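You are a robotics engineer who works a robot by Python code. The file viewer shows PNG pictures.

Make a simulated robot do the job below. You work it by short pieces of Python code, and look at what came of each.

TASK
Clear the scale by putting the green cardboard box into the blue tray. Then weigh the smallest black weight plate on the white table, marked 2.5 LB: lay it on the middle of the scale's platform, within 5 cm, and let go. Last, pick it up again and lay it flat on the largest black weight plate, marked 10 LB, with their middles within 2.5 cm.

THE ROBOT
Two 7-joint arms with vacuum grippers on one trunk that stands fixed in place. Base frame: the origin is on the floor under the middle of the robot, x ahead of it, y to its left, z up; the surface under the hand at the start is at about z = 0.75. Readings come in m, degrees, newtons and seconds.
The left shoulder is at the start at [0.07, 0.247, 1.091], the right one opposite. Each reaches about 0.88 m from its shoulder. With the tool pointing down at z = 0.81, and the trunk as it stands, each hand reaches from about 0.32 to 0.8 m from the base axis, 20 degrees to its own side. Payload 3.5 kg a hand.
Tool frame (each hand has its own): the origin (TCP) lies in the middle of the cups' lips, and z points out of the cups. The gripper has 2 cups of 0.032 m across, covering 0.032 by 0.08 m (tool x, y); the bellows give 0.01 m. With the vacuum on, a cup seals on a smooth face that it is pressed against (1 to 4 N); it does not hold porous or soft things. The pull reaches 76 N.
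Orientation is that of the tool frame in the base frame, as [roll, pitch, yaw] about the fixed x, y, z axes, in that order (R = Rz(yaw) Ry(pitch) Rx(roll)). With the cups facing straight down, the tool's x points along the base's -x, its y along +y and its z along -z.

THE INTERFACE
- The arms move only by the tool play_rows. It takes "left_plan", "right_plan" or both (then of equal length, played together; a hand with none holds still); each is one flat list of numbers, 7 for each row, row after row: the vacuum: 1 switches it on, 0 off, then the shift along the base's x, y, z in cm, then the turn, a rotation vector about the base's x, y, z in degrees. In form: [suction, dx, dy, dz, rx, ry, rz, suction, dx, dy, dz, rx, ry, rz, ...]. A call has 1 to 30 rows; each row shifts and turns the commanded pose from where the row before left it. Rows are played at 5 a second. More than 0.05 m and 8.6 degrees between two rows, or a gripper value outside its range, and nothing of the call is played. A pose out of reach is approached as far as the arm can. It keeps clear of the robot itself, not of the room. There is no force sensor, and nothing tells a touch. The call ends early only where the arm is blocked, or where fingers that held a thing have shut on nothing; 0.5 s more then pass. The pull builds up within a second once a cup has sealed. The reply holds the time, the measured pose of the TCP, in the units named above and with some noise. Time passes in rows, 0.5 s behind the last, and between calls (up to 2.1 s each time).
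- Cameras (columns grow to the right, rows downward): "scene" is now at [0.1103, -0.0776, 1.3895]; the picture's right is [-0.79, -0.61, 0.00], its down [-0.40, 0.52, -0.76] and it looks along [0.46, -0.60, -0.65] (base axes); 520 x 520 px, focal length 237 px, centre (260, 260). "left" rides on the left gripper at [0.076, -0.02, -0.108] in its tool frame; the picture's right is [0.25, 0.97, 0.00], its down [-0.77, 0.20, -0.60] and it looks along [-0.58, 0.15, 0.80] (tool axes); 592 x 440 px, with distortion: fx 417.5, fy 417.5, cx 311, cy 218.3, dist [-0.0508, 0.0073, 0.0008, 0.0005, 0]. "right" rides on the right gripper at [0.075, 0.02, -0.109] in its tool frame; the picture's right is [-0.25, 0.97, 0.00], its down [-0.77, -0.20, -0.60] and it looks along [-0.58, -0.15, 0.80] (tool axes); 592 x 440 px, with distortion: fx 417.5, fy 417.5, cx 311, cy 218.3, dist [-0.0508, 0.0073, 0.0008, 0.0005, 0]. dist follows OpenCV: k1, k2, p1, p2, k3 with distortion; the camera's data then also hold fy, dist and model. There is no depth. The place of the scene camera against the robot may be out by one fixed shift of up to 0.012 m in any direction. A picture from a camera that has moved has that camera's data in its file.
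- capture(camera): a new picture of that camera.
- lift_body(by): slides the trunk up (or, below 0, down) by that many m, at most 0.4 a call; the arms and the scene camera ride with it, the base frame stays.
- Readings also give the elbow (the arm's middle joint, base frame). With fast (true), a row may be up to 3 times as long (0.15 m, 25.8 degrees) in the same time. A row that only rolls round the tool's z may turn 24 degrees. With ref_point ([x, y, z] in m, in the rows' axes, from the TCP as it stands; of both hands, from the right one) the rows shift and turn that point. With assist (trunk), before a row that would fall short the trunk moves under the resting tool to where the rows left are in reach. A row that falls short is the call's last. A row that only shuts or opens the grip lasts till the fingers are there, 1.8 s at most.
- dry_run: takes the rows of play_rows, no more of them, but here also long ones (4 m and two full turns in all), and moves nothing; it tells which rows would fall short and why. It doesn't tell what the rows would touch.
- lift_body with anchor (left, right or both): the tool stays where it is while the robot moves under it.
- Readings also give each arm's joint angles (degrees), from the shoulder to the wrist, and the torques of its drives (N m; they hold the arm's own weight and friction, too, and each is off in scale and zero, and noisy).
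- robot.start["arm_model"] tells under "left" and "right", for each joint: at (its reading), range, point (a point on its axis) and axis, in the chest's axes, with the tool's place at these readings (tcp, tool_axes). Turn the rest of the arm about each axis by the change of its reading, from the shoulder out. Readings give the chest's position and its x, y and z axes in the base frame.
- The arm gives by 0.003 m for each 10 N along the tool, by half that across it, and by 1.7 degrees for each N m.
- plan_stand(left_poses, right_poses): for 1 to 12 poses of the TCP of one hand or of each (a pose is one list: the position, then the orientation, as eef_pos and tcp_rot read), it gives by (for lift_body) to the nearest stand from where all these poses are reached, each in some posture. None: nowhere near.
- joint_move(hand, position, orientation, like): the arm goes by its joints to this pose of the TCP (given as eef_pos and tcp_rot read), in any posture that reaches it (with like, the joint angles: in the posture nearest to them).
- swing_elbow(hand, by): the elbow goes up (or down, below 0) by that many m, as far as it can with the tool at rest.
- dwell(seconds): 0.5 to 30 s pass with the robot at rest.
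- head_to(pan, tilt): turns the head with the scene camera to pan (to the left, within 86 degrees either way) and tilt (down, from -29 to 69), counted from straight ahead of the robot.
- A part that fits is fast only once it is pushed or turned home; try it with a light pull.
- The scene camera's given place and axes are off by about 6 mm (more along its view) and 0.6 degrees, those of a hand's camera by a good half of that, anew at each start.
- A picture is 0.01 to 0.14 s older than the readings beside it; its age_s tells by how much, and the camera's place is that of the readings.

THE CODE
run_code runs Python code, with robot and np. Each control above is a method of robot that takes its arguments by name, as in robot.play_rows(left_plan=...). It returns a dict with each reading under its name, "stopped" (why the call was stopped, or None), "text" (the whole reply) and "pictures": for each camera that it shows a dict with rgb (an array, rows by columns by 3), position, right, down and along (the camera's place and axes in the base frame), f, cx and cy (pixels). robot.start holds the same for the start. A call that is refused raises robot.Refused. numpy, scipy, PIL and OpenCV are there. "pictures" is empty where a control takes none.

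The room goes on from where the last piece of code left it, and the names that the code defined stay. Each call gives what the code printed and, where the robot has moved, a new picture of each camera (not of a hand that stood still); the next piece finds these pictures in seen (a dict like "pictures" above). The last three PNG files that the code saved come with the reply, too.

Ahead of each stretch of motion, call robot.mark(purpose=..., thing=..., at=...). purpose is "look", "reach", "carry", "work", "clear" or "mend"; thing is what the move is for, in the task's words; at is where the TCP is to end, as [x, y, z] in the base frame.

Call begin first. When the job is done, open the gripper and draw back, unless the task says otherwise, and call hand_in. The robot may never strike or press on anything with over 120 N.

Request:
begin()

```text
The code runs in /workdir/runs/start0.
clock: 0.0
left_eef_pos: [0.4937, -0.059, 1.0304]
left_tcp_rot: [-180.0, 0.0, 180.0]
left_joint angles: [139.5, -9.2, 55.8, 84.7, 49.9, -52.2, 7.9]
left_joint torques: [13.64, 5.51, 5.65, -5.93, 0.05, -0.12, 0.03]
left_elbow: [0.308, 0.1623, 1.3448]
right_eef_pos: [0.375, -0.5282, 1.0405]
right_tcp_rot: [-180.0, 0.0, 180.0]
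right_joint angles: [153.2, 1.8, -59.7, 111.0, -34.1, -48.0, -30.3]
right_joint torques: [11.8, -7.12, -2.96, -5.3, -0.02, 0.01, -0.01]
right_elbow: [0.2451, -0.2879, 1.4029]
trunk travel left (down, up): [-0.586, 0.254]
chest position: [0.0003, -0.0001, 1.0901]
chest axes: [[1.0, -0.0002, -0.0001], [0.0002, 1.0, 0.0002], [0.0001, -0.0002, 1.0]]
head pan, tilt: [-52.1, 40.9]
at 0 s; pictures: scene, right, left
```

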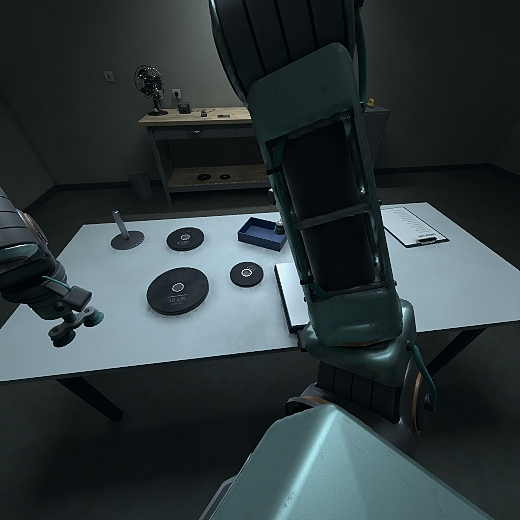

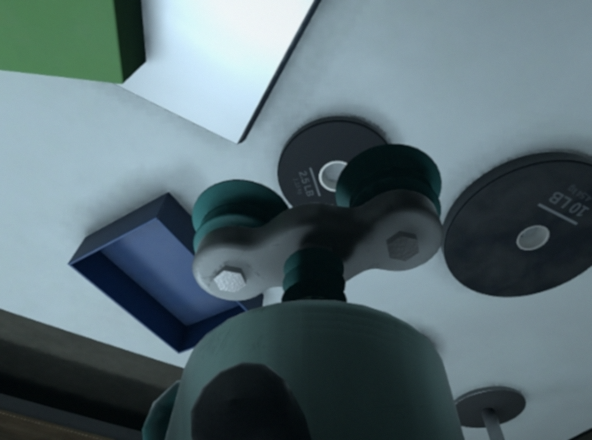

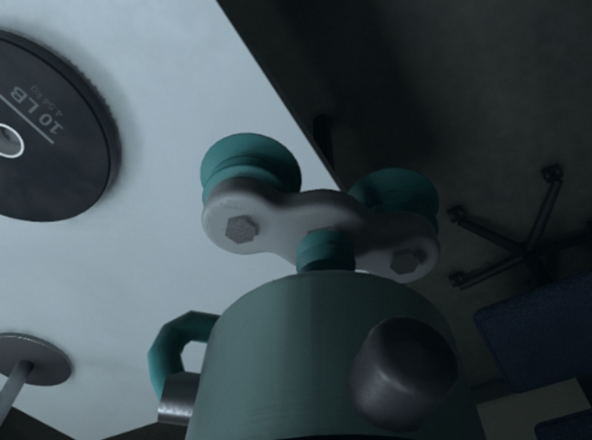

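```python
from PIL import Image
import cv2
S=robot.start
print(S.keys())
for k,p in S['pictures'].items():
    print(k,{a:b for a,b in p.items() if a!='rgb'})
print(S['arm_model'])
def save(rgb,name,scale=2,crop=None,gamma=0.7):
    im=np.array(rgb).astype(np.uint8)
    if crop: im=im[crop[1]:crop[3],crop[0]:crop[2]]
    im=(255*(im/255.)**gamma).astype(np.uint8)
    im=cv2.resize(im,None,fx=scale,fy=scale,interpolation=cv2.INTER_CUBIC)
    Image.fromarray(im).save(name)
save(S['pictures']['scene']['rgb'],'a.png',4,(90,180,350,360))
save(S['pictures']['right']['rgb'],'b.png',2)
save(S['pictures']['left']['rgb'],'c.png',2)
```

```text
dict_keys(['stopped', 'text', 'clock', 'left_eef_pos', 'left_tcp_rot', 'left_joint angles', 'left_joint torques', 'left_elbow', 'right_eef_pos', 'right_tcp_rot', 'right_joint angles', 'right_joint torques', 'right_elbow', 'trunk travel left (down, up)', 'chest position', 'chest axes', 'head pan, tilt', 'pictures', 'arm_model'])
scene {'position': array([ 0.1103, -0.0776,  1.3895]), 'right': array([-0.7893, -0.614 ,  0.    ]), 'down': array([-0.4017,  0.5164, -0.7563]), 'along': array([ 0.4644, -0.5969, -0.6543]), 'f': 236.6, 'cx': 260.0, 'cy': 260.0, 'age_s': 0.043}
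right {'position': array([ 0.3006, -0.5095,  1.1479]), 'right': array([2.542e-01, 9.672e-01, 4.000e-04]), 'down': array([ 0.7703, -0.2028,  0.6045]), 'along': array([ 0.5848, -0.1534, -0.7966]), 'f': 417.5, 'cx': 311.0, 'cy': 218.3, 'fy': 417.5, 'dist': array([-0.0508,  0.0073,  0.0008,  0.0005,  0.    ]), 'model': 'radial', 'age_s': 0.021}
left {'position': array([ 0.414 , -0.0784,  1.1393]), 'right': array([-2.545e-01,  9.671e-01, -1.000e-04]), 'down': array([0.7702, 0.2029, 0.6047]), 'along': array([ 0.5848,  0.1539, -0.7964]), 'f': 417.5, 'cx': 311.0, 'cy': 218.3, 'fy': 417.5, 'dist': array([-0.0508,  0.0073,  0.0008,  0.0005,  0.    ]), 'model': 'radial', 'age_s': 0.044}
{'left': {'at': [139.52, -9.19, 55.75, 84.74, 49.89, -52.24, 7.87], 'range': [[-66.0, 170.0], [-23.0, 147.0], [-147.0, 147.0], [2.0, 144.0], [-84.0, 84.0], [-115.0, 115.0], [-172.0, 172.0]], 'point': [[0.0699, 0.1744, 0.0], [0.0699, 0.2469, 0.0], [0.1385, 0.2298, 0.0805], [0.3094, 0.1646, 0.2538], [0.4306, -0.0499, 0.1773], [0.4915, -0.0583, 0.1298], [0.4915, -0.0583, 0.0748]], 'axis': [[0.0, -1.0, 0.0002], [-0.7607, 0.0001, 0.6491], [-0.6408, 0.1595, -0.751], [0.6871, 0.5555, -0.4683], [0.6067, -0.084, 0.7905], [-0.137, -0.9906, -0.0001], [0.0001, -0.0001, 1.0]], 'slides': [False, False, False, False, False, False, False], 'tcp': [0.4914, -0.0583, -0.0602], 'tool_axes': [[-1.0, 0.0001, 0.0001], [0.0001, 1.0, 0.0001], [-0.0001, 0.0001, -1.0]]}, 'right': {'at': [153.22, 1.77, -59.72, 110.96, -34.14, -48.01, -30.28], 'range': [[-66.0, 170.0], [-23.0, 147.0], [-147.0, 147.0], [2.0, 144.0], [-84.0, 84.0], [-115.0, 115.0], [-172.0, 172.0]], 'point': [[0.0699, -0.174, 0.0001], [0.0699, -0.2465, 0.0001], [0.1181, -0.2498, 0.0958], [0.2443, -0.2843, 0.3111], [0.3258, -0.4984, 0.1925], [0.3757, -0.5275, 0.1406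], [0.3757, -0.5276, 0.0856]], 'axis': [[0.0, -1.0, 0.0002], [0.8928, -0.0001, -0.4504], [0.4502, -0.0307, 0.8924], [0.778, 0.5039, -0.3752], [-0.5772, 0.3375, -0.7436], [-0.5047, -0.8633, -0.0001], [0.0006, -0.0002, -1.0]], 'slides': [False, False, False, False, False, False, False], 'tcp': [0.3758, -0.5276, -0.0494], 'tool_axes': [[-1.0, 0.0006, -0.0006], [0.0006, 1.0, -0.0002], [0.0006, -0.0002, -1.0]]}}
at 0 s; pictures: a.png, b.png, c.png
```

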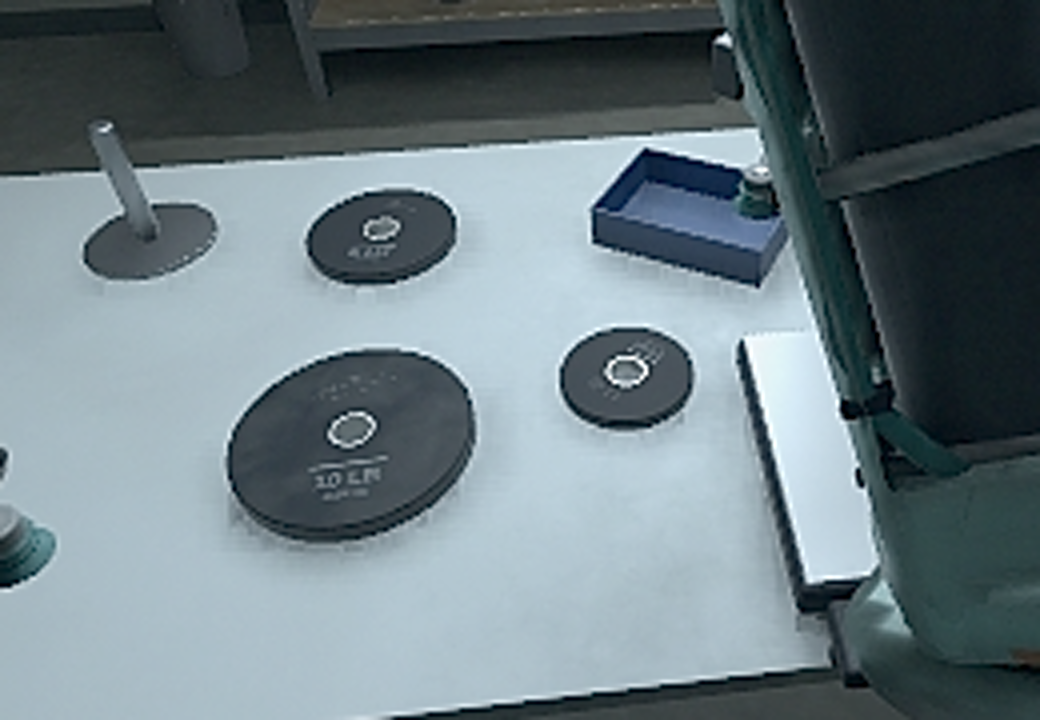

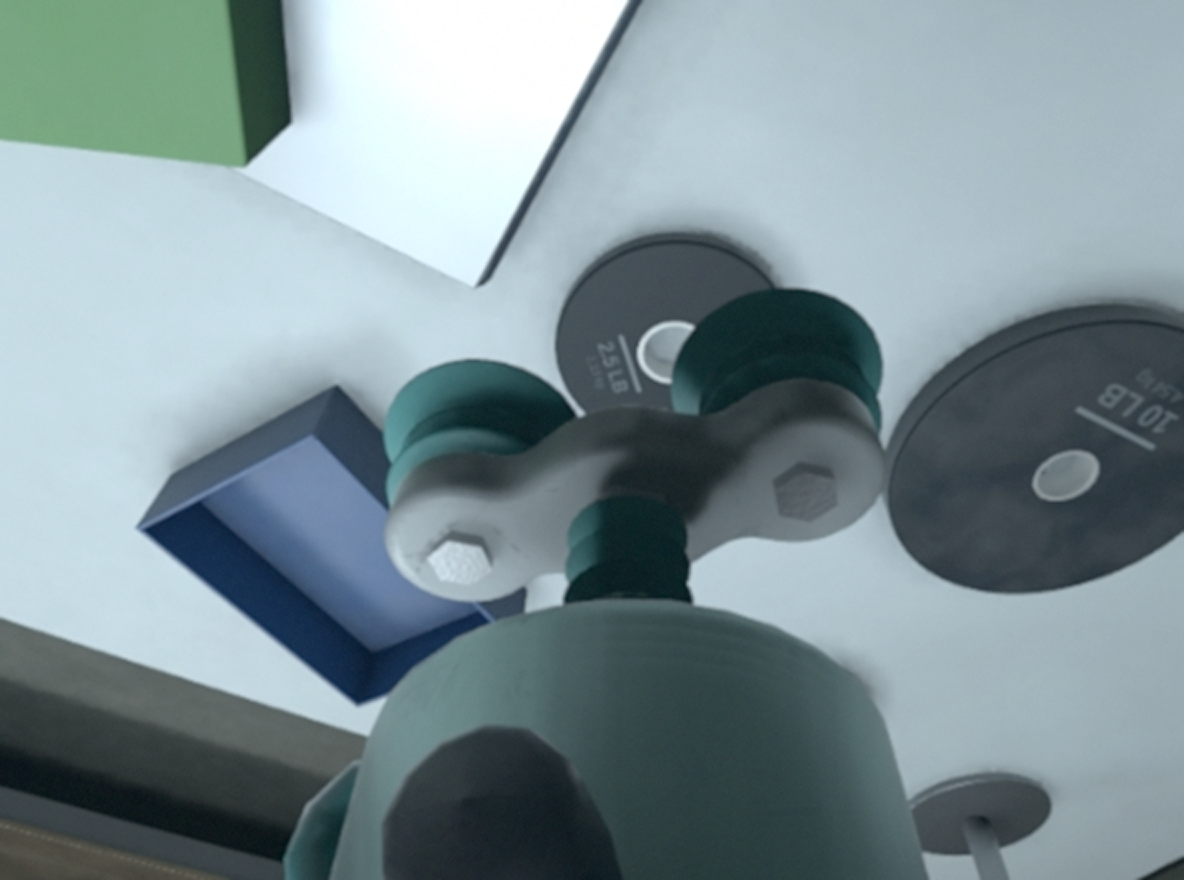

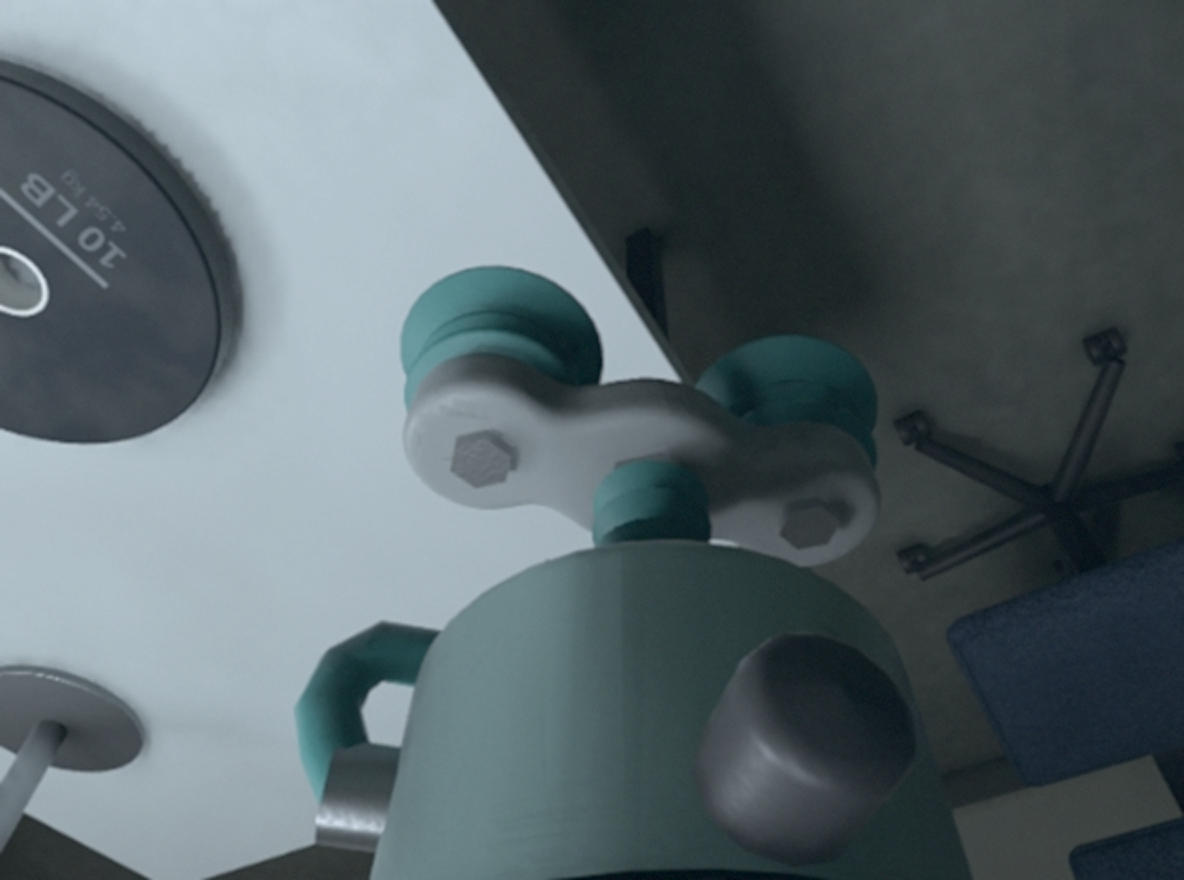

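```python
from scipy.spatial.transform import Rotation as Rot
np.set_printoptions(precision=4,suppress=True)
def ray(p,u,v):
    if 'dist' in p:
        K=np.array([[p['f'],0,p['cx']],[0,p.get('fy',p['f']),p['cy']],[0,0,1]])
        x,y=cv2.undistortPoints(np.array([[[u,v]]],float),K,np.array(p['dist'],float))[0,0]
    else:
        x=(u-p['cx'])/p['f'];y=(v-p['cy'])/p['f']
    d=x*np.array(p['right'])+y*np.array(p['down'])+np.array(p['along'])
    return np.array(p['position']),d/np.linalg.norm(d)
def atz(p,u,v,z):
    o,d=ray(p,u,v);return o+d*(z-o[2])/d[2]
def tri(*obs):
    A=np.zeros((3,3));b=np.zeros(3);rs=[ray(*o) for o in obs]
    for o,d in rs:
        M=np.eye(3)-np.outer(d,d);A+=M;b+=M@o
    X=np.linalg.solve(A,b)
    return X,[round(float(np.linalg.norm(np.cross(X-o,d))),4) for o,d in rs]
def proj(p,X):
    X=np.atleast_2d(X)-np.array(p['position'])
    c=np.stack([X@p['right'],X@p['down'],X@p['along']],1)
    K=np.array([[p['f'],0,p['cx']],[0,p.get('fy',p['f']),p['cy']],[0,0,1]])
    return cv2.projectPoints(c,np.zeros(3),np.zeros(3),K,np.array(p.get('dist',np.zeros(5)),float))[0][:,0]
s0,r0,l0=[S['pictures'][k] for k in('scene','right','left')]
sc=lambda x,y:(s0,90+(x+.5)/4-.5,180+(y+.5)/4-.5)
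rr=lambda x,y:(r0,(x+.5)/2-.5,(y+.5)/2-.5)
ll=lambda x,y:(l0,(x+.5)/2-.5,(y+.5)/2-.5)
print('10lb',tri(sc(351,428),rr(1065,475)),tri(sc(351,428),rr(1065,475),ll(8,282)))
print('2.5',tri(sc(626,370),rr(673,352)))
print('scale corner',tri(sc(745,337),rr(477,286)))
print('tray near-right top',tri(sc(762,255),rr(315,435)))
print('tray near-right bottom',tri(sc(759,286),rr(337,386)))
print('tray far-left top',tri(sc(646,149),rr(358,704)))
print('peg base',tri(sc(149,236),rr(978,822),ll(52,733)))
for z in (.78,.8,.82,.84,.86):
    print(z,atz(*rr(245,166),z),atz(*rr(290,123),z),atz(*rr(0,140),z),atz(*rr(228,0),z))
for z in (.78,.8):
    print('scale',atz(*sc(745,337),z),atz(*sc(806,584),z),atz(*rr(477,286),z),atz(*rr(628,0),z),atz(*rr(243,172),z))
```

```text
10lb (array([ 0.6668, -0.3396,  0.7865]), [0.0074, 0.0074]) (array([ 0.6733, -0.3361,  0.7749]), [0.013, 0.0041, 0.0095])
2.5 (array([ 0.5278, -0.5401,  0.7873]), [0.0069, 0.0069])
scale corner (array([ 0.4482, -0.6108,  0.8246]), [0.0046, 0.0046])
tray near-right top (array([ 0.5003, -0.7135,  0.8304]), [0.0048, 0.0048])
tray near-right bottom (array([ 0.4976, -0.71  ,  0.7947]), [0.006, 0.006])
tray far-left top (array([ 0.7275, -0.808 ,  0.8167]), [0.0083, 0.0083])
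peg base (array([ 1.1041, -0.3832,  0.7632]), [0.0123, 0.0057, 0.007])
0.78 [ 0.3794 -0.7056  0.78  ] [ 0.3676 -0.6768  0.78  ] [ 0.3381 -0.8074  0.78  ] [ 0.316 -0.678  0.78 ]
0.8 [ 0.3751 -0.6949  0.8   ] [ 0.3639 -0.6677  0.8   ] [ 0.3361 -0.7912  0.8   ] [ 0.3152 -0.6688  0.8   ]
0.82 [ 0.3708 -0.6843  0.82  ] [ 0.3603 -0.6586  0.82  ] [ 0.334 -0.775  0.82 ] [ 0.3144 -0.6596  0.82  ]
0.84 [ 0.3665 -0.6736  0.84  ] [ 0.3567 -0.6495  0.84  ] [ 0.332  -0.7588  0.84  ] [ 0.3135 -0.6505  0.84  ]
0.86 [ 0.3623 -0.663   0.86  ] [ 0.353  -0.6404  0.86  ] [ 0.3299 -0.7426  0.86  ] [ 0.3127 -0.6413  0.86  ]
scale [ 0.4804 -0.6532  0.78  ] [ 0.286  -0.4546  0.78  ] [ 0.4631 -0.6255  0.78  ] [ 0.3589 -0.5224  0.78  ] [ 0.3816 -0.7079  0.78  ]
scale [ 0.4683 -0.6343  0.8   ] [ 0.2803 -0.4422  0.8   ] [ 0.4543 -0.6192  0.8   ] [ 0.3557 -0.5217  0.8   ] [ 0.3772 -0.6971  0.8   ]
at 0 s; pictures: none, as the robot has not moved
```

```python
def Rtool(yaw): return Rot.from_euler('z',yaw,degrees=True).as_matrix()@np.diag([-1,1,-1.])
R0=Rot.from_euler('xyz',S['right_tcp_rot'],degrees=True).as_matrix()
camR=np.stack([R0.T@r0[k] for k in('right','down','along')],1); camT=np.array([0.075,0.02,-0.109])
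print(camR,R0.T@(r0['position']-S['right_eef_pos']))
def fakecam(pos,yaw):
    R=Rtool(yaw);c=dict(r0);A=R@camR
    c.update(position=np.array(pos)+R@camT,right=A[:,0],down=A[:,1],along=A[:,2]);return c
c0=np.array([0.364,-0.668,0.85]);e1=np.array([-0.37,-0.93,0]);e2=np.array([-.93,.37,0])
box=np.array([c0,c0+.12*e1,c0+.12*e1+.08*e2,c0+.08*e2])
k0=np.array([0.454,-0.619,0.8]);f1=np.array([-.71,.70,0]);f2=np.array([-.70,-.71,0])
plat=np.array([k0,k0+.26*f1,k0+.26*f1+.3*f2,k0+.3*f2])
ims=[]
for pos,yaw in [((.33,-.63,1.02),-22),((.30,-.66,1.02),-22),((.30,-.70,1.02),-22),((.28,-.68,1.0),-22),((.28,-.68,1.04),-22),((.29,-.70,.96),-22)]:
    c=fakecam(pos,yaw);im=r0['rgb'].copy()
    cv2.polylines(im,[proj(c,box).astype(np.int32)],True,(255,0,0),2)
    cv2.polylines(im,[proj(c,plat).astype(np.int32)],True,(255,255,0),2)
    cv2.putText(im,str((pos,yaw)),(10,430),0,.6,(255,255,255),2);ims.append(im)
Image.fromarray(np.vstack([np.hstack(ims[:3]),np.hstack(ims[3:])])).save('a.png')
for z in (.8,.81,.82):
    print([atz(*sc(*q),z) for q in [(594,207),(646,149),(762,255)]],[atz(*rr(*q),z) for q in [(315,435),(139,527),(358,704)]])
```

```text
[[-0.2542 -0.7703 -0.5848]
 [ 0.9672 -0.2028 -0.1534]
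 [-0.0004 -0.6045  0.7966]] [ 0.0744  0.0187 -0.1074]
[array([ 0.7241, -0.7088,  0.8   ]), array([ 0.7578, -0.8401,  0.8   ]), array([ 0.5275, -0.7497,  0.8   ])] [array([ 0.5135, -0.7325,  0.8   ]), array([ 0.5477, -0.8646,  0.8   ]), array([ 0.7354, -0.815 ,  0.8   ])]
[array([ 0.7137, -0.6981,  0.81  ]), array([ 0.7468, -0.8271,  0.81  ]), array([ 0.5205, -0.7383,  0.81  ])] [array([ 0.5073, -0.7261,  0.81  ]), array([ 0.5406, -0.8544,  0.81  ]), array([ 0.7229, -0.8063,  0.81  ])]
[array([ 0.7033, -0.6874,  0.82  ]), array([ 0.7358, -0.8142,  0.82  ]), array([ 0.5134, -0.7269,  0.82  ])] [array([ 0.5012, -0.7197,  0.82  ]), array([ 0.5335, -0.8442,  0.82  ]), array([ 0.7104, -0.7975,  0.82  ])]
at 0 s; pictures: a.png
```

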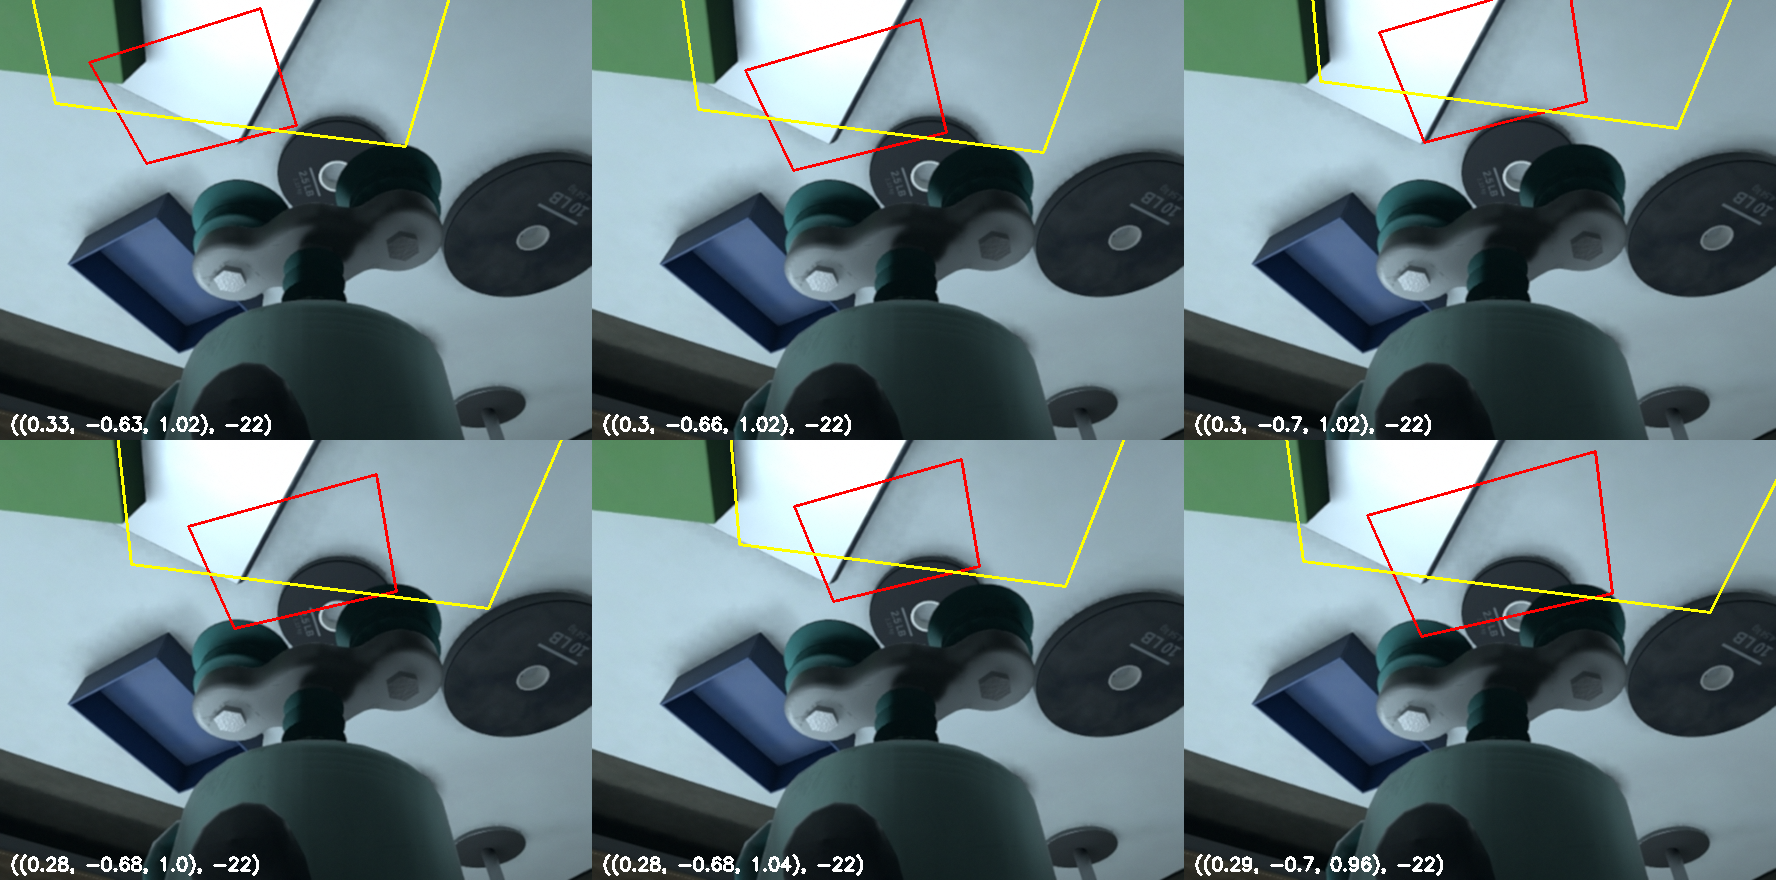

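```python
def eul(R): return Rot.from_matrix(R).as_euler('xyz',degrees=True).tolist()
for p in [(0.62,-0.77,0.82),(0.60,-0.76,0.82),(0.57,-0.77,0.82),(0.55,-0.76,0.82),(0.54,-0.74,0.82),(0.67,-0.34,0.79),(0.53,-0.54,0.77)]:
    try:
        r=robot.plan_stand(right_poses=[list(p)+eul(Rtool(-60))]);print(p,np.hypot(p[0]-.07,p[1]+.2465),r['text'])
    except Exception as e: print(p,e)
cur=np.array(S['right_eef_pos'])
for p in [(0.62,-0.77,0.82),(0.57,-0.77,0.82)]:
    d=(np.array(p)-cur)*100
    r=robot.dry_run(right_plan=[0,*d,0,0,-60]);print(r['text'])
```

```text
(0.62, -0.77, 0.82) 0.759310377908797 by: None
(0.6, -0.76, 0.82) 0.7379581627707631 by: None
(0.57, -0.77, 0.82) 0.7239145322481101 by: None
(0.55, -0.76, 0.82) 0.702909844859211 by: None
(0.54, -0.74, 0.82) 0.6815 by: None
(0.67, -0.34, 0.79) 0.6072415087920128 by: -0.1
(0.53, -0.54, 0.77) 0.5456576307539371 by: -0.1
right hand would fall short: row 1 (row 1: the arm is stretched; short by 0.079 m and 12.0 degrees; no clear posture reaches the last pose from here; with assist the robot looks for a place from which the rows are in reach)
right hand would fall short: row 1 (row 1: the arm is stretched; short by 0.04 m and 6.0 degrees; no clear posture reaches the last pose from here; it does with the tool turned by [-26.0, -15.0, 0.0] degrees about the base axes; with assist the robot looks for a place from which the rows are in reach)
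at 0 s; pictures: scene
```

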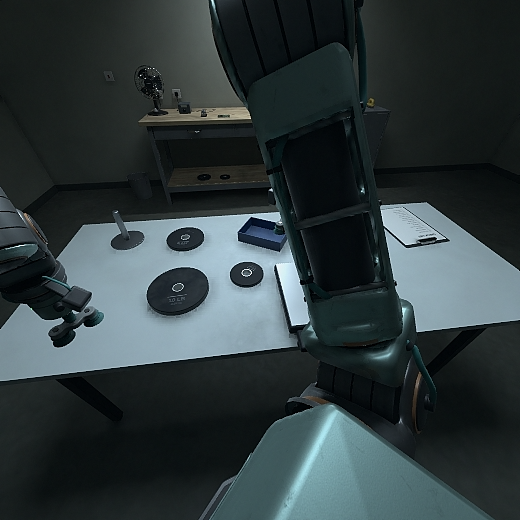

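```python
from scipy.spatial.transform import Slerp
from scipy.interpolate import PchipInterpolator
AM=S['arm_model']['right']
def fk(q,chest=(0,0,1.09)):
    T=np.eye(4)
    for i in range(7):
        a=np.array(AM['axis'][i]);a/=np.linalg.norm(a);p=np.array(AM['point'][i])
        R=Rot.from_rotvec(a*np.radians(q[i]-AM['at'][i])).as_matrix()
        M=np.eye(4);M[:3,:3]=R;M[:3,3]=p-R@p;T=T@M
    return T[:3,:3]@AM['tcp']+T[:3,3]+np.array(chest),T[:3,:3]@np.array(AM['tool_axes']).T
def avgcap(cam='right',n=8):
    rs=[robot.capture(camera=cam) for _ in range(n)]
    ps=[r['pictures'][cam] for r in rs];p=dict(ps[-1])
    for k in('position','right','down','along'): p[k]=np.mean([q[k] for q in ps],0)
    p['rgb']=np.mean([q['rgb'].astype(float) for q in ps],0).round().astype(np.uint8)
    p['sd']=np.std([q['position'] for q in ps],0);p['last']=rs[-1]
    return p
V={}
V['r0']=avgcap();V['l0']=avgcap('left');V['s0']=avgcap('scene')
for k in V: print(k,V[k]['position'],V[k]['sd'])
print(V['r0']['last']['text'])
cmd={'p':np.array([0.3755,-0.528,1.0405]),'R':Rtool(0)}
def make_rows(poses,vac):
    rows=[];p=cmd['p'].copy();R=cmd['R'].copy()
    for i,(q,Q) in enumerate(poses):
        v=vac[i] if hasattr(vac,'__len__') else vac
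        rows+= [v,*((np.array(q)-p)*100),*Rot.from_matrix(Q@R.T).as_rotvec(degrees=True)];p=np.array(q);R=Q
    return [float(x) for x in rows]
def ease(n):
    t=np.arange(1,n+1)/n;return (1-np.cos(np.pi*t))/2
def line(p1,R1,n,p0=None,Ra=None):
    p0=cmd['p'] if p0 is None else np.array(p0);Ra=cmd['R'] if Ra is None else Ra
    sl=Slerp([0,1],Rot.from_matrix([Ra,R1]))
    return [(p0+(np.array(p1)-p0)*s,sl(min(s,1)).as_matrix()) for s in ease(n)]
LOG=[]
def play(poses,vac):
    r=robot.play_rows(right_plan=make_rows(poses,vac))
    cmd['p']=np.array(poses[-1][0],float);cmd['R']=poses[-1][1];LOG.append(r)
    print('cmd',cmd['p'],np.round(eul(cmd['R']),1),'stopped',r['stopped'])
    print('\n'.join(l for l in r['text'].split('\n') if not l.startswith('left')))
    return r
robot.mark(purpose='reach',thing='green cardboard box',at=[0.305,-0.70,0.85])
r=play(line((0.305,-0.672,0.99),Rtool(-22),8),0)
V['r1']=avgcap();V['s1']=avgcap('scene')
save(V['r1']['rgb'],'a.png',2)
```

```text
r0 [ 0.3006 -0.5095  1.1479] [0. 0. 0.]
l0 [ 0.414  -0.0784  1.1393] [0. 0. 0.]
s0 [ 0.1103 -0.0776  1.3895] [0. 0. 0.]
taken
cmd [ 0.305 -0.672  0.99 ] [180.   0. 158.] stopped None
clock: 2.1
right_eef_pos: [0.3065, -0.6731, 0.9906]
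right_tcp_rot: [-179.8, -0.2, 158.2]
right_joint angles: [151.2, 22.6, -68.7, 98.0, -28.4, -47.2, -25.8]
right_joint torques: [9.58, -13.41, -2.69, -5.02, 0.09, 0.14, -0.04]
right_elbow: [0.2326, -0.41, 1.3631]
right joints allow a turn about the tool's z of: [220.0, -160.0]
trunk travel left (down, up): [-0.586, 0.254]
chest position: [0.0005, -0.0003, 1.0901]
chest axes: [[1.0, 0.0, -0.0004], [0.0, 1.0, 0.0003], [0.0004, -0.0003, 1.0]]
head pan, tilt: [-52.1, 40.9]
at 2 s; pictures: scene, right, a.png
```

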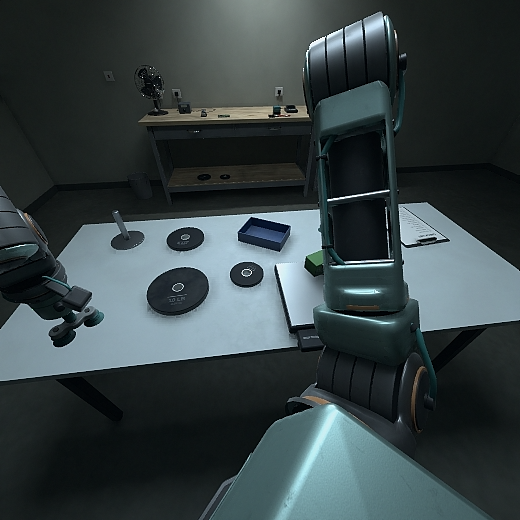

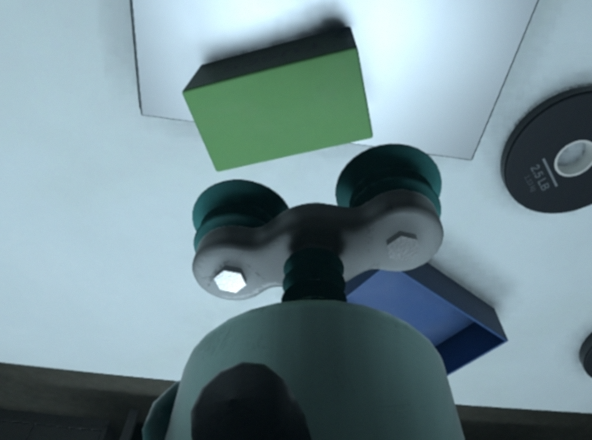

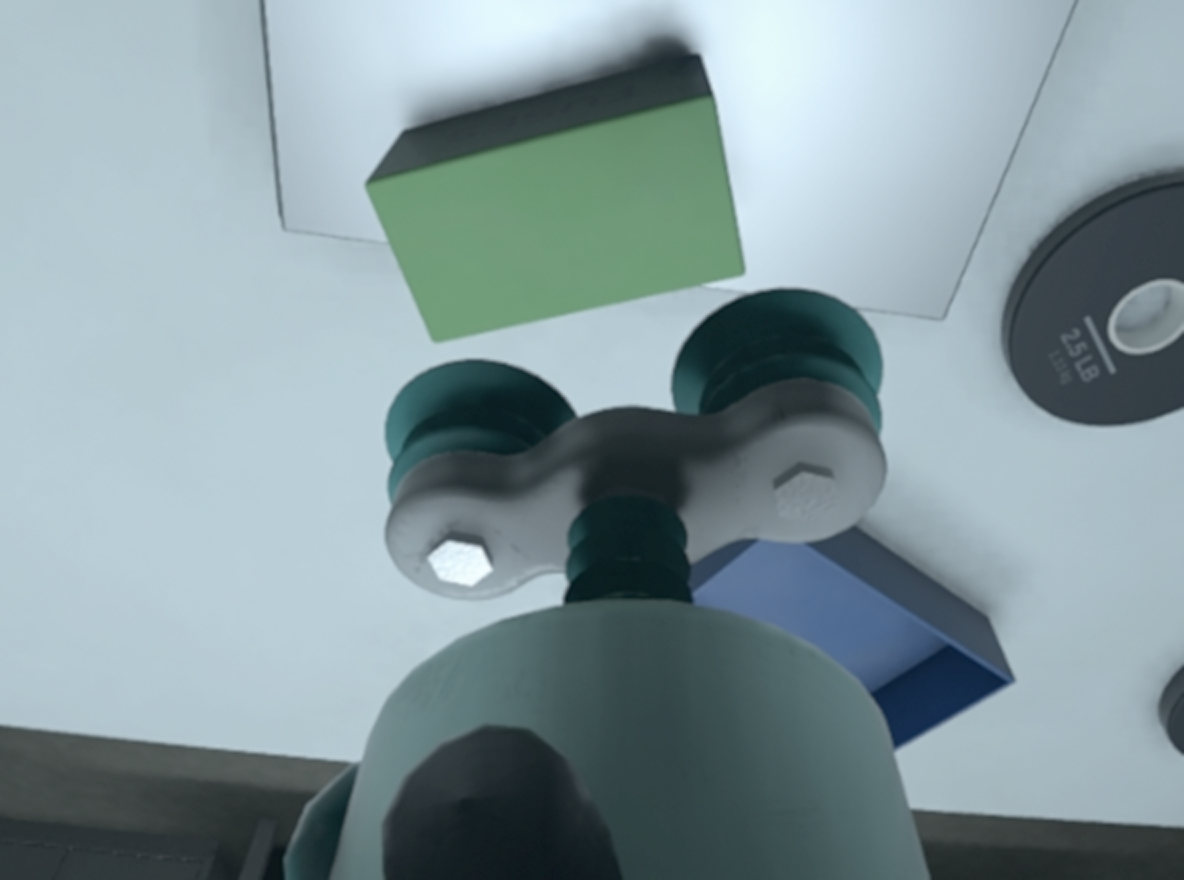

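```python
r1=V['r1'];s1=V['s1']
r1f=lambda x,y:(r1,(x+.5)/2-.5,(y+.5)/2-.5)
print('box top c',tri(rr(245,166),r1f(745,273)))
print('scale corner',tri(rr(477,286),r1f(944,318)))
print('2.5',tri(rr(673,352),r1f(1153,316)))
print('10 l-r',tri(rr(1065,475),ll(8,282)))
print('peg l-r',tri(rr(978,822),ll(52,733)))
print(fk(LOG[-1]['right_joint angles'])[0])
save(s1['rgb'],'a.png',10,(225,205,335,295))
save(s1['rgb'],'b.png',10,(260,255,350,360))
save(V['r0']['rgb'],'c.png',4,(40,40,340,370))
```

```text
box top c (array([ 0.3644, -0.6678,  0.8514]), [0.0004, 0.0004])
scale corner (array([ 0.4568, -0.621 ,  0.7957]), [0.0007, 0.0007])
2.5 (array([ 0.5313, -0.5424,  0.7686]), [0.0003, 0.0003])
10 l-r (array([ 0.6738, -0.3325,  0.7662]), [0.0018, 0.0018])
peg l-r (array([ 1.1075, -0.3792,  0.7566]), [0.0003, 0.0003])
[ 0.3065 -0.673   0.9913]
at 2 s; pictures: a.png, b.png, c.png
```

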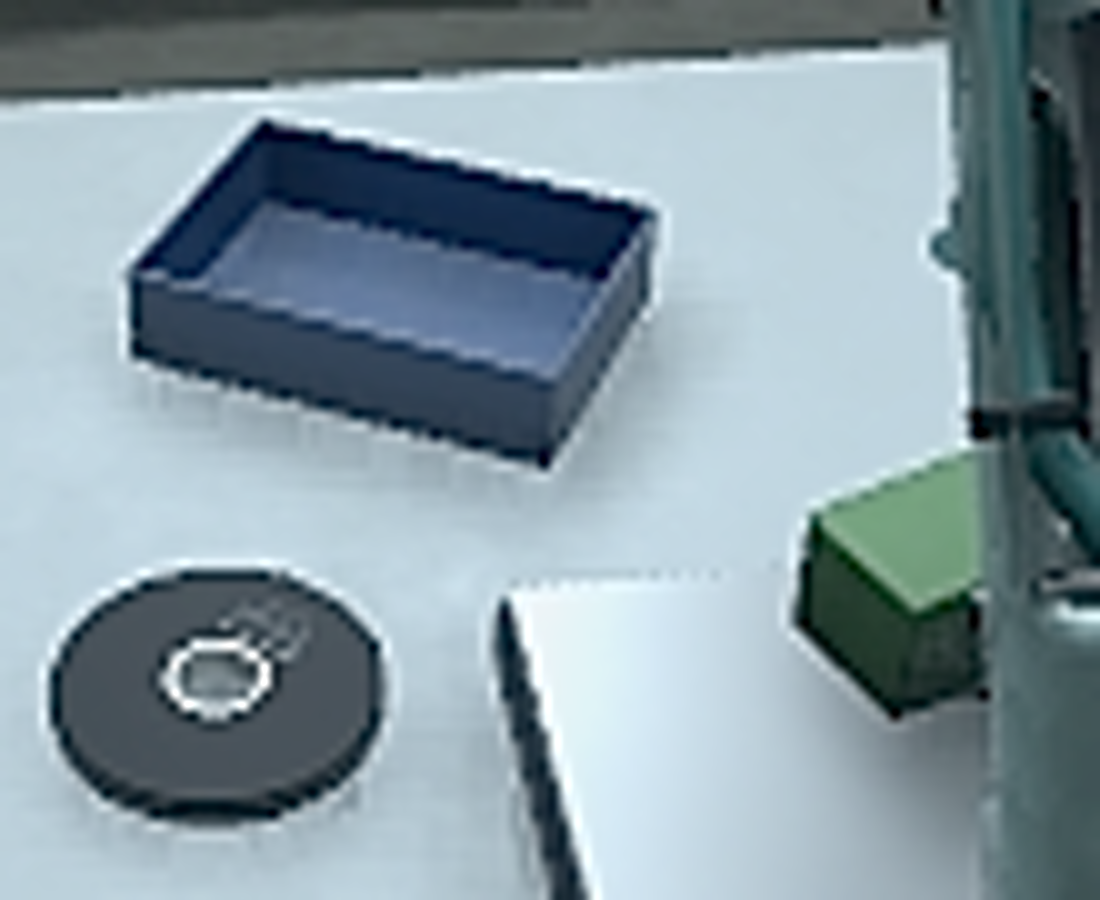

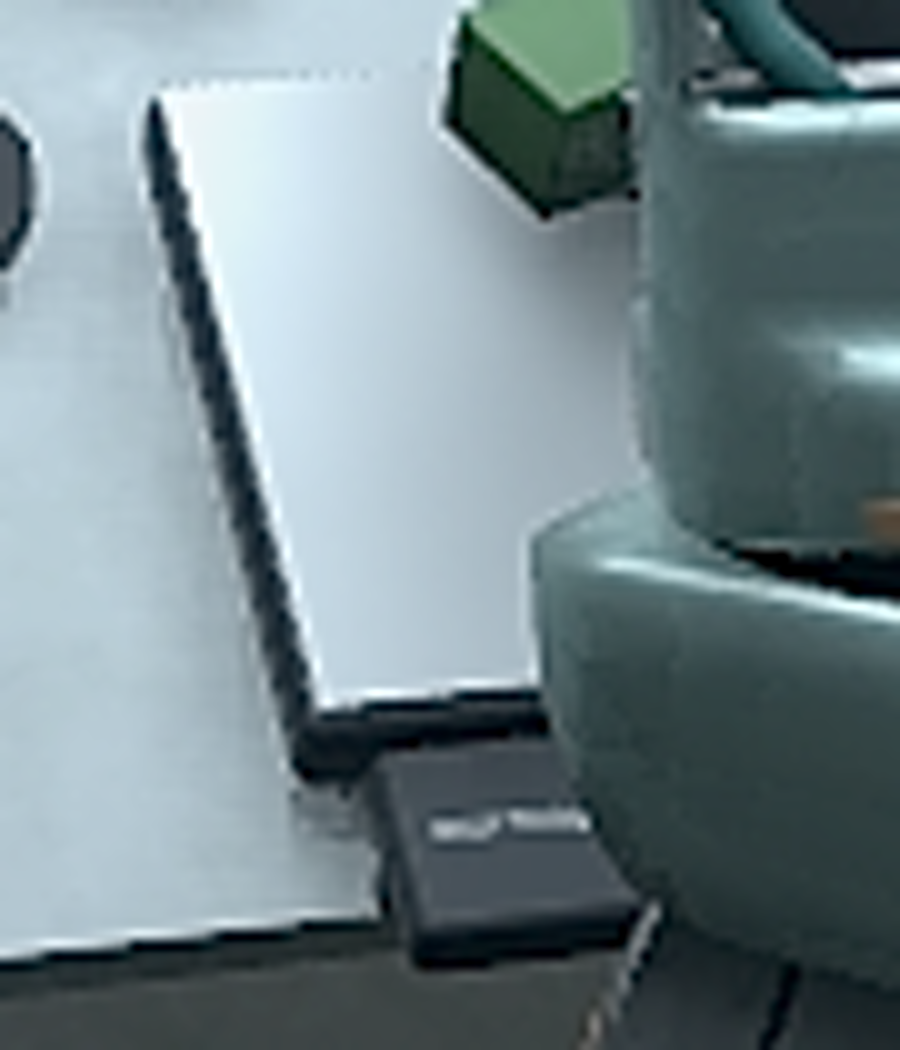

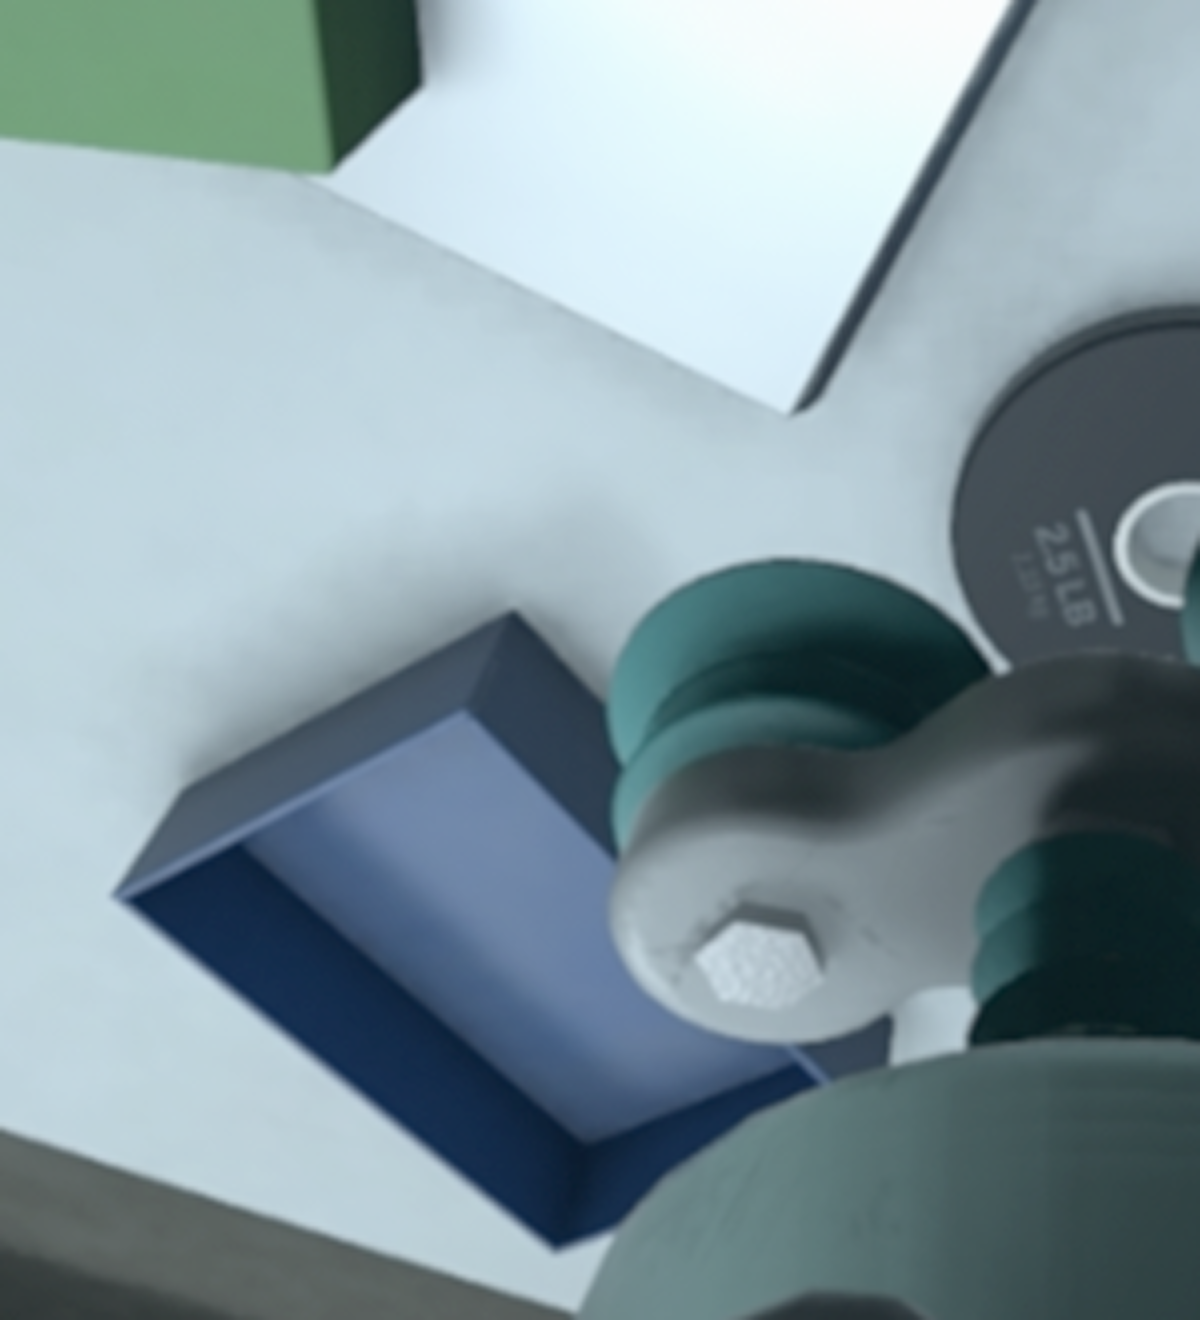

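```python
from scipy.optimize import least_squares
def px(x0,y0,s): return lambda x,y:(x0+(x+.5)/s-.5,y0+(y+.5)/s-.5)
A_=px(225,205,10);B_=px(260,255,10);C_=px(40,40,4);H_=px(0,0,2);D_=px(90,180,4)
P0=dict(zt=.75,bx=.31,by=-.71,ba=68,bL=.115,bW=.07,bH=.055,sx=.27,sy=-.62,sa=45,sA=.26,sB=.26,sz=.795,
 tx=.63,ty=-.78,ta=13,tL=.2,tW=.135,tH=.045,p1x=.531,p1y=-.542,p1z=.768,p2x=.674,p2y=-.333,p2z=.77,gx=1.1,gy=-.38,gz=.757)
for c in 'srl':
    for k in range(6): P0[c+'c%d'%k]=0.
def rect(x,y,a,L,W,z,i,j):
    a=np.radians(a);return np.array([x+i*L/2*np.cos(a)-j*W/2*np.sin(a),y+i*L/2*np.sin(a)+j*W/2*np.cos(a),z])
def pt(P,n):
    k=n[0]
    if k=='b': return rect(P['bx'],P['by'],P['ba'],P['bL'],P['bW'],P['sz']+n[3]*P['bH'],n[1],n[2])
    if k=='s': return rect(P['sx'],P['sy'],P['sa'],P['sA'],P['sB'],P['sz'],n[1],n[2])
    if k=='t': return rect(P['tx'],P['ty'],P['ta'],P['tL'],P['tW'],P['zt']+n[3]*P['tH'],n[1],n[2])
    return np.array([P[k+'x'],P[k+'y'],P[k+'z']])
def cam(P,v):
    p=V[v] if isinstance(v,str) else v[1];c=v[0];d=np.array([P[c+'c%d'%k] for k in range(6)])
    A=np.stack([p['right'],p['down'],p['along']],1);q={k:p[k] for k in p if k!='last'}
    q['position']=p['position']+A@d[:3]
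    if isinstance(v,str) and v+'n0' in P:
        e=np.array([P[v+'n%d'%k] for k in range(6)]);q['position']=q['position']+e[:3];A=Rot.from_rotvec(e[3:],degrees=True).as_matrix()@A
    A=A@Rot.from_rotvec(d[3:],degrees=True).as_matrix()
    q['right'],q['down'],q['along']=A.T;return q
OBS=[('s1',('t',1,1,1),A_(129,272)),('s1',('t',1,1,0),A_(133,358)),('s1',('t',1,-1,1),A_(264,118)),('s1',('t',-1,-1,1),A_(660,210)),('s1',('t',-1,1,1),A_(555,382)),('s1',('t',-1,1,0),A_(546,470)),
('s1',('p1',),A_(217,677)),('s1',('s',1,-1),A_(508,594)),('s1',('s',1,1),B_(317,710)),
('s1',('b',1,-1,1),A_(813,515)),('s1',('b',1,1,1),A_(915,614)),('s1',('b',1,1,0),A_(896,720)),('s1',('b',1,-1,0),A_(794,620)),
('s1',('p2',),D_(351,428)),('s1',('g',),D_(149,236)),
('r0',('b',1,-1,1),C_(332,176)),('r0',('b',1,-1,0),C_(424,87)),('r0',('s',1,-1),C_(790,416)),
('r0',('t',-1,1,0),C_(515,609)),('r0',('t',-1,1,1),C_(466,707)),('r0',('t',-1,-1,1),C_(110,895)),('r0',('t',-1,-1,0),C_(184,787)),('r0',('t',1,-1,1),C_(555,1254)),
('r0',('p1',),H_(673,352)),('r0',('p2',),H_(1065,475)),('r0',('g',),H_(978,822)),
('l0',('p2',),H_(8,282)),('l0',('g',),H_(52,733)),
('r1',('b',1,-1,1),H_(745,273)),('r1',('b',1,1,1),H_(713,96)),('r1',('b',-1,1,1),H_(366,183)),('r1',('b',-1,-1,1),H_(436,343)),('r1',('b',1,1,0),H_(700,54)),('r1',('b',-1,1,0),H_(405,130)),
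('r1',('s',1,-1),H_(943,318)),('r1',('s',-1,-1),H_(285,229)),('r1',('p1',),H_(1153,316)),('r1',('t',1,1,1),H_(1016,680)),('r1',('t',1,1,0),H_(989,615))]
for v in('r0','r1'):
    for k in range(6):P0[v+'n%d'%k]=0.
EXTRA=[]
def solve(P0,show=True):
    keys=list(P0)
    def res(x):
        P=dict(zip(keys,x));out=[];cs={v:cam(P,v) for v in set(o[0] for o in OBS)}
        for v,n,uv in OBS: out+=list((proj(cs[v],pt(P,n))[0]-uv)/(.4 if v[0]=='s' else .7))
        for c,(a,b) in dict(s=(.009,.6),r=(.003,.35),l=(.003,.35)).items():
            out+=[P[c+'c%d'%k]/(a if k<3 else b) for k in range(6)]
        for k in keys:
            if len(k)>=4 and k[-2]=='n': out.append(P[k]/(.0007 if int(k[-1])<3 else .08))
        out.append((P['zt']-.75)/.005)
        for f in EXTRA: out+=list(f(P))
        return np.array(out)
    s=least_squares(res,[P0[k] for k in keys],x_scale='jac',loss='soft_l1')
    sd=np.sqrt(np.diag(np.linalg.inv(s.jac.T@s.jac)));P=dict(zip(keys,s.x))
    if show:
        print(', '.join('%s %.4f(%.4f)'%(k,P[k],e) for k,e in zip(keys,sd) if not(len(k)>=4 and k[-2]=='n')))
        print('cost',s.cost,[(o[0],o[1],np.round(s.fun[2*i:2*i+2],1)) for i,o in enumerate(OBS) if np.abs(s.fun[2*i:2*i+2]).max()>1.5])
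    return P
P=solve(P0)
# cups overlay
r=LOG[-1];Rm=Rot.from_euler('xyz',r['right_tcp_rot'],degrees=True).as_matrix()
print(Rm.T@(r1['position']-r['right_eef_pos']))
th=np.linspace(0,2*np.pi,60)
im=cv2.resize(r1['rgb'],None,fx=3,fy=3,interpolation=cv2.INTER_CUBIC)
for c,col in((r1,(255,0,0)),(cam(P,('r',r1)),(255,255,0))):
    for s in(-1,1):
        X=np.stack([.016*np.cos(th),.016*np.sin(th)+s*.024,0*th],1)@Rm.T+r['right_eef_pos']
        cv2.polylines(im,[((proj(c,X)+.5)*3-.5).round().astype(np.int32)],True,col,1)
Image.fromarray(im[380:950,500:1400]).save('a.png')
```

```text
zt 0.7511(0.0036), bx 0.3190(0.0028), by -0.7068(0.0034), ba 67.5664(0.3433), bL 0.1081(0.0012), bW 0.0582(0.0008), bH 0.0534(0.0011), sx 0.2697(0.0027), sy -0.6213(0.0032), sa 45.2742(0.3161), sA 0.2667(0.0027), sB 0.2665(0.0029), sz 0.7943(0.0036), tx 0.6271(0.0047), ty -0.7725(0.0048), ta 14.6917(0.3578), tL 0.1972(0.0021), tW 0.1371(0.0019), tH 0.0484(0.0010), p1x 0.5337(0.0039), p1y -0.5402(0.0033), p1z 0.7658(0.0037), p2x 0.6698(0.0046), p2y -0.3324(0.0036), p2z 0.7728(0.0040), gx 1.0921(0.0103), gy -0.3768(0.0051), gz 0.7652(0.0052), sc0 0.0075(0.0045), sc1 0.0093(0.0053), sc2 -0.0031(0.0053), sc3 -0.4996(0.3236), sc4 -0.4154(0.2966), sc5 -0.0629(0.2586), rc0 -0.0001(0.0024), rc1 -0.0006(0.0026), rc2 0.0004(0.0024), rc3 -0.0606(0.2198), rc4 0.2527(0.2755), rc5 -0.1090(0.2338), lc0 -0.0043(0.0048), lc1 0.0020(0.0032), lc2 0.0005(0.0028), lc3 0.2302(0.3350), lc4 -0.0966(0.3116), lc5 -0.0775(0.3155)
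cost 10.875115286753443 []
[ 0.074   0.0193 -0.1077]
at 2 s; pictures: a.png
```

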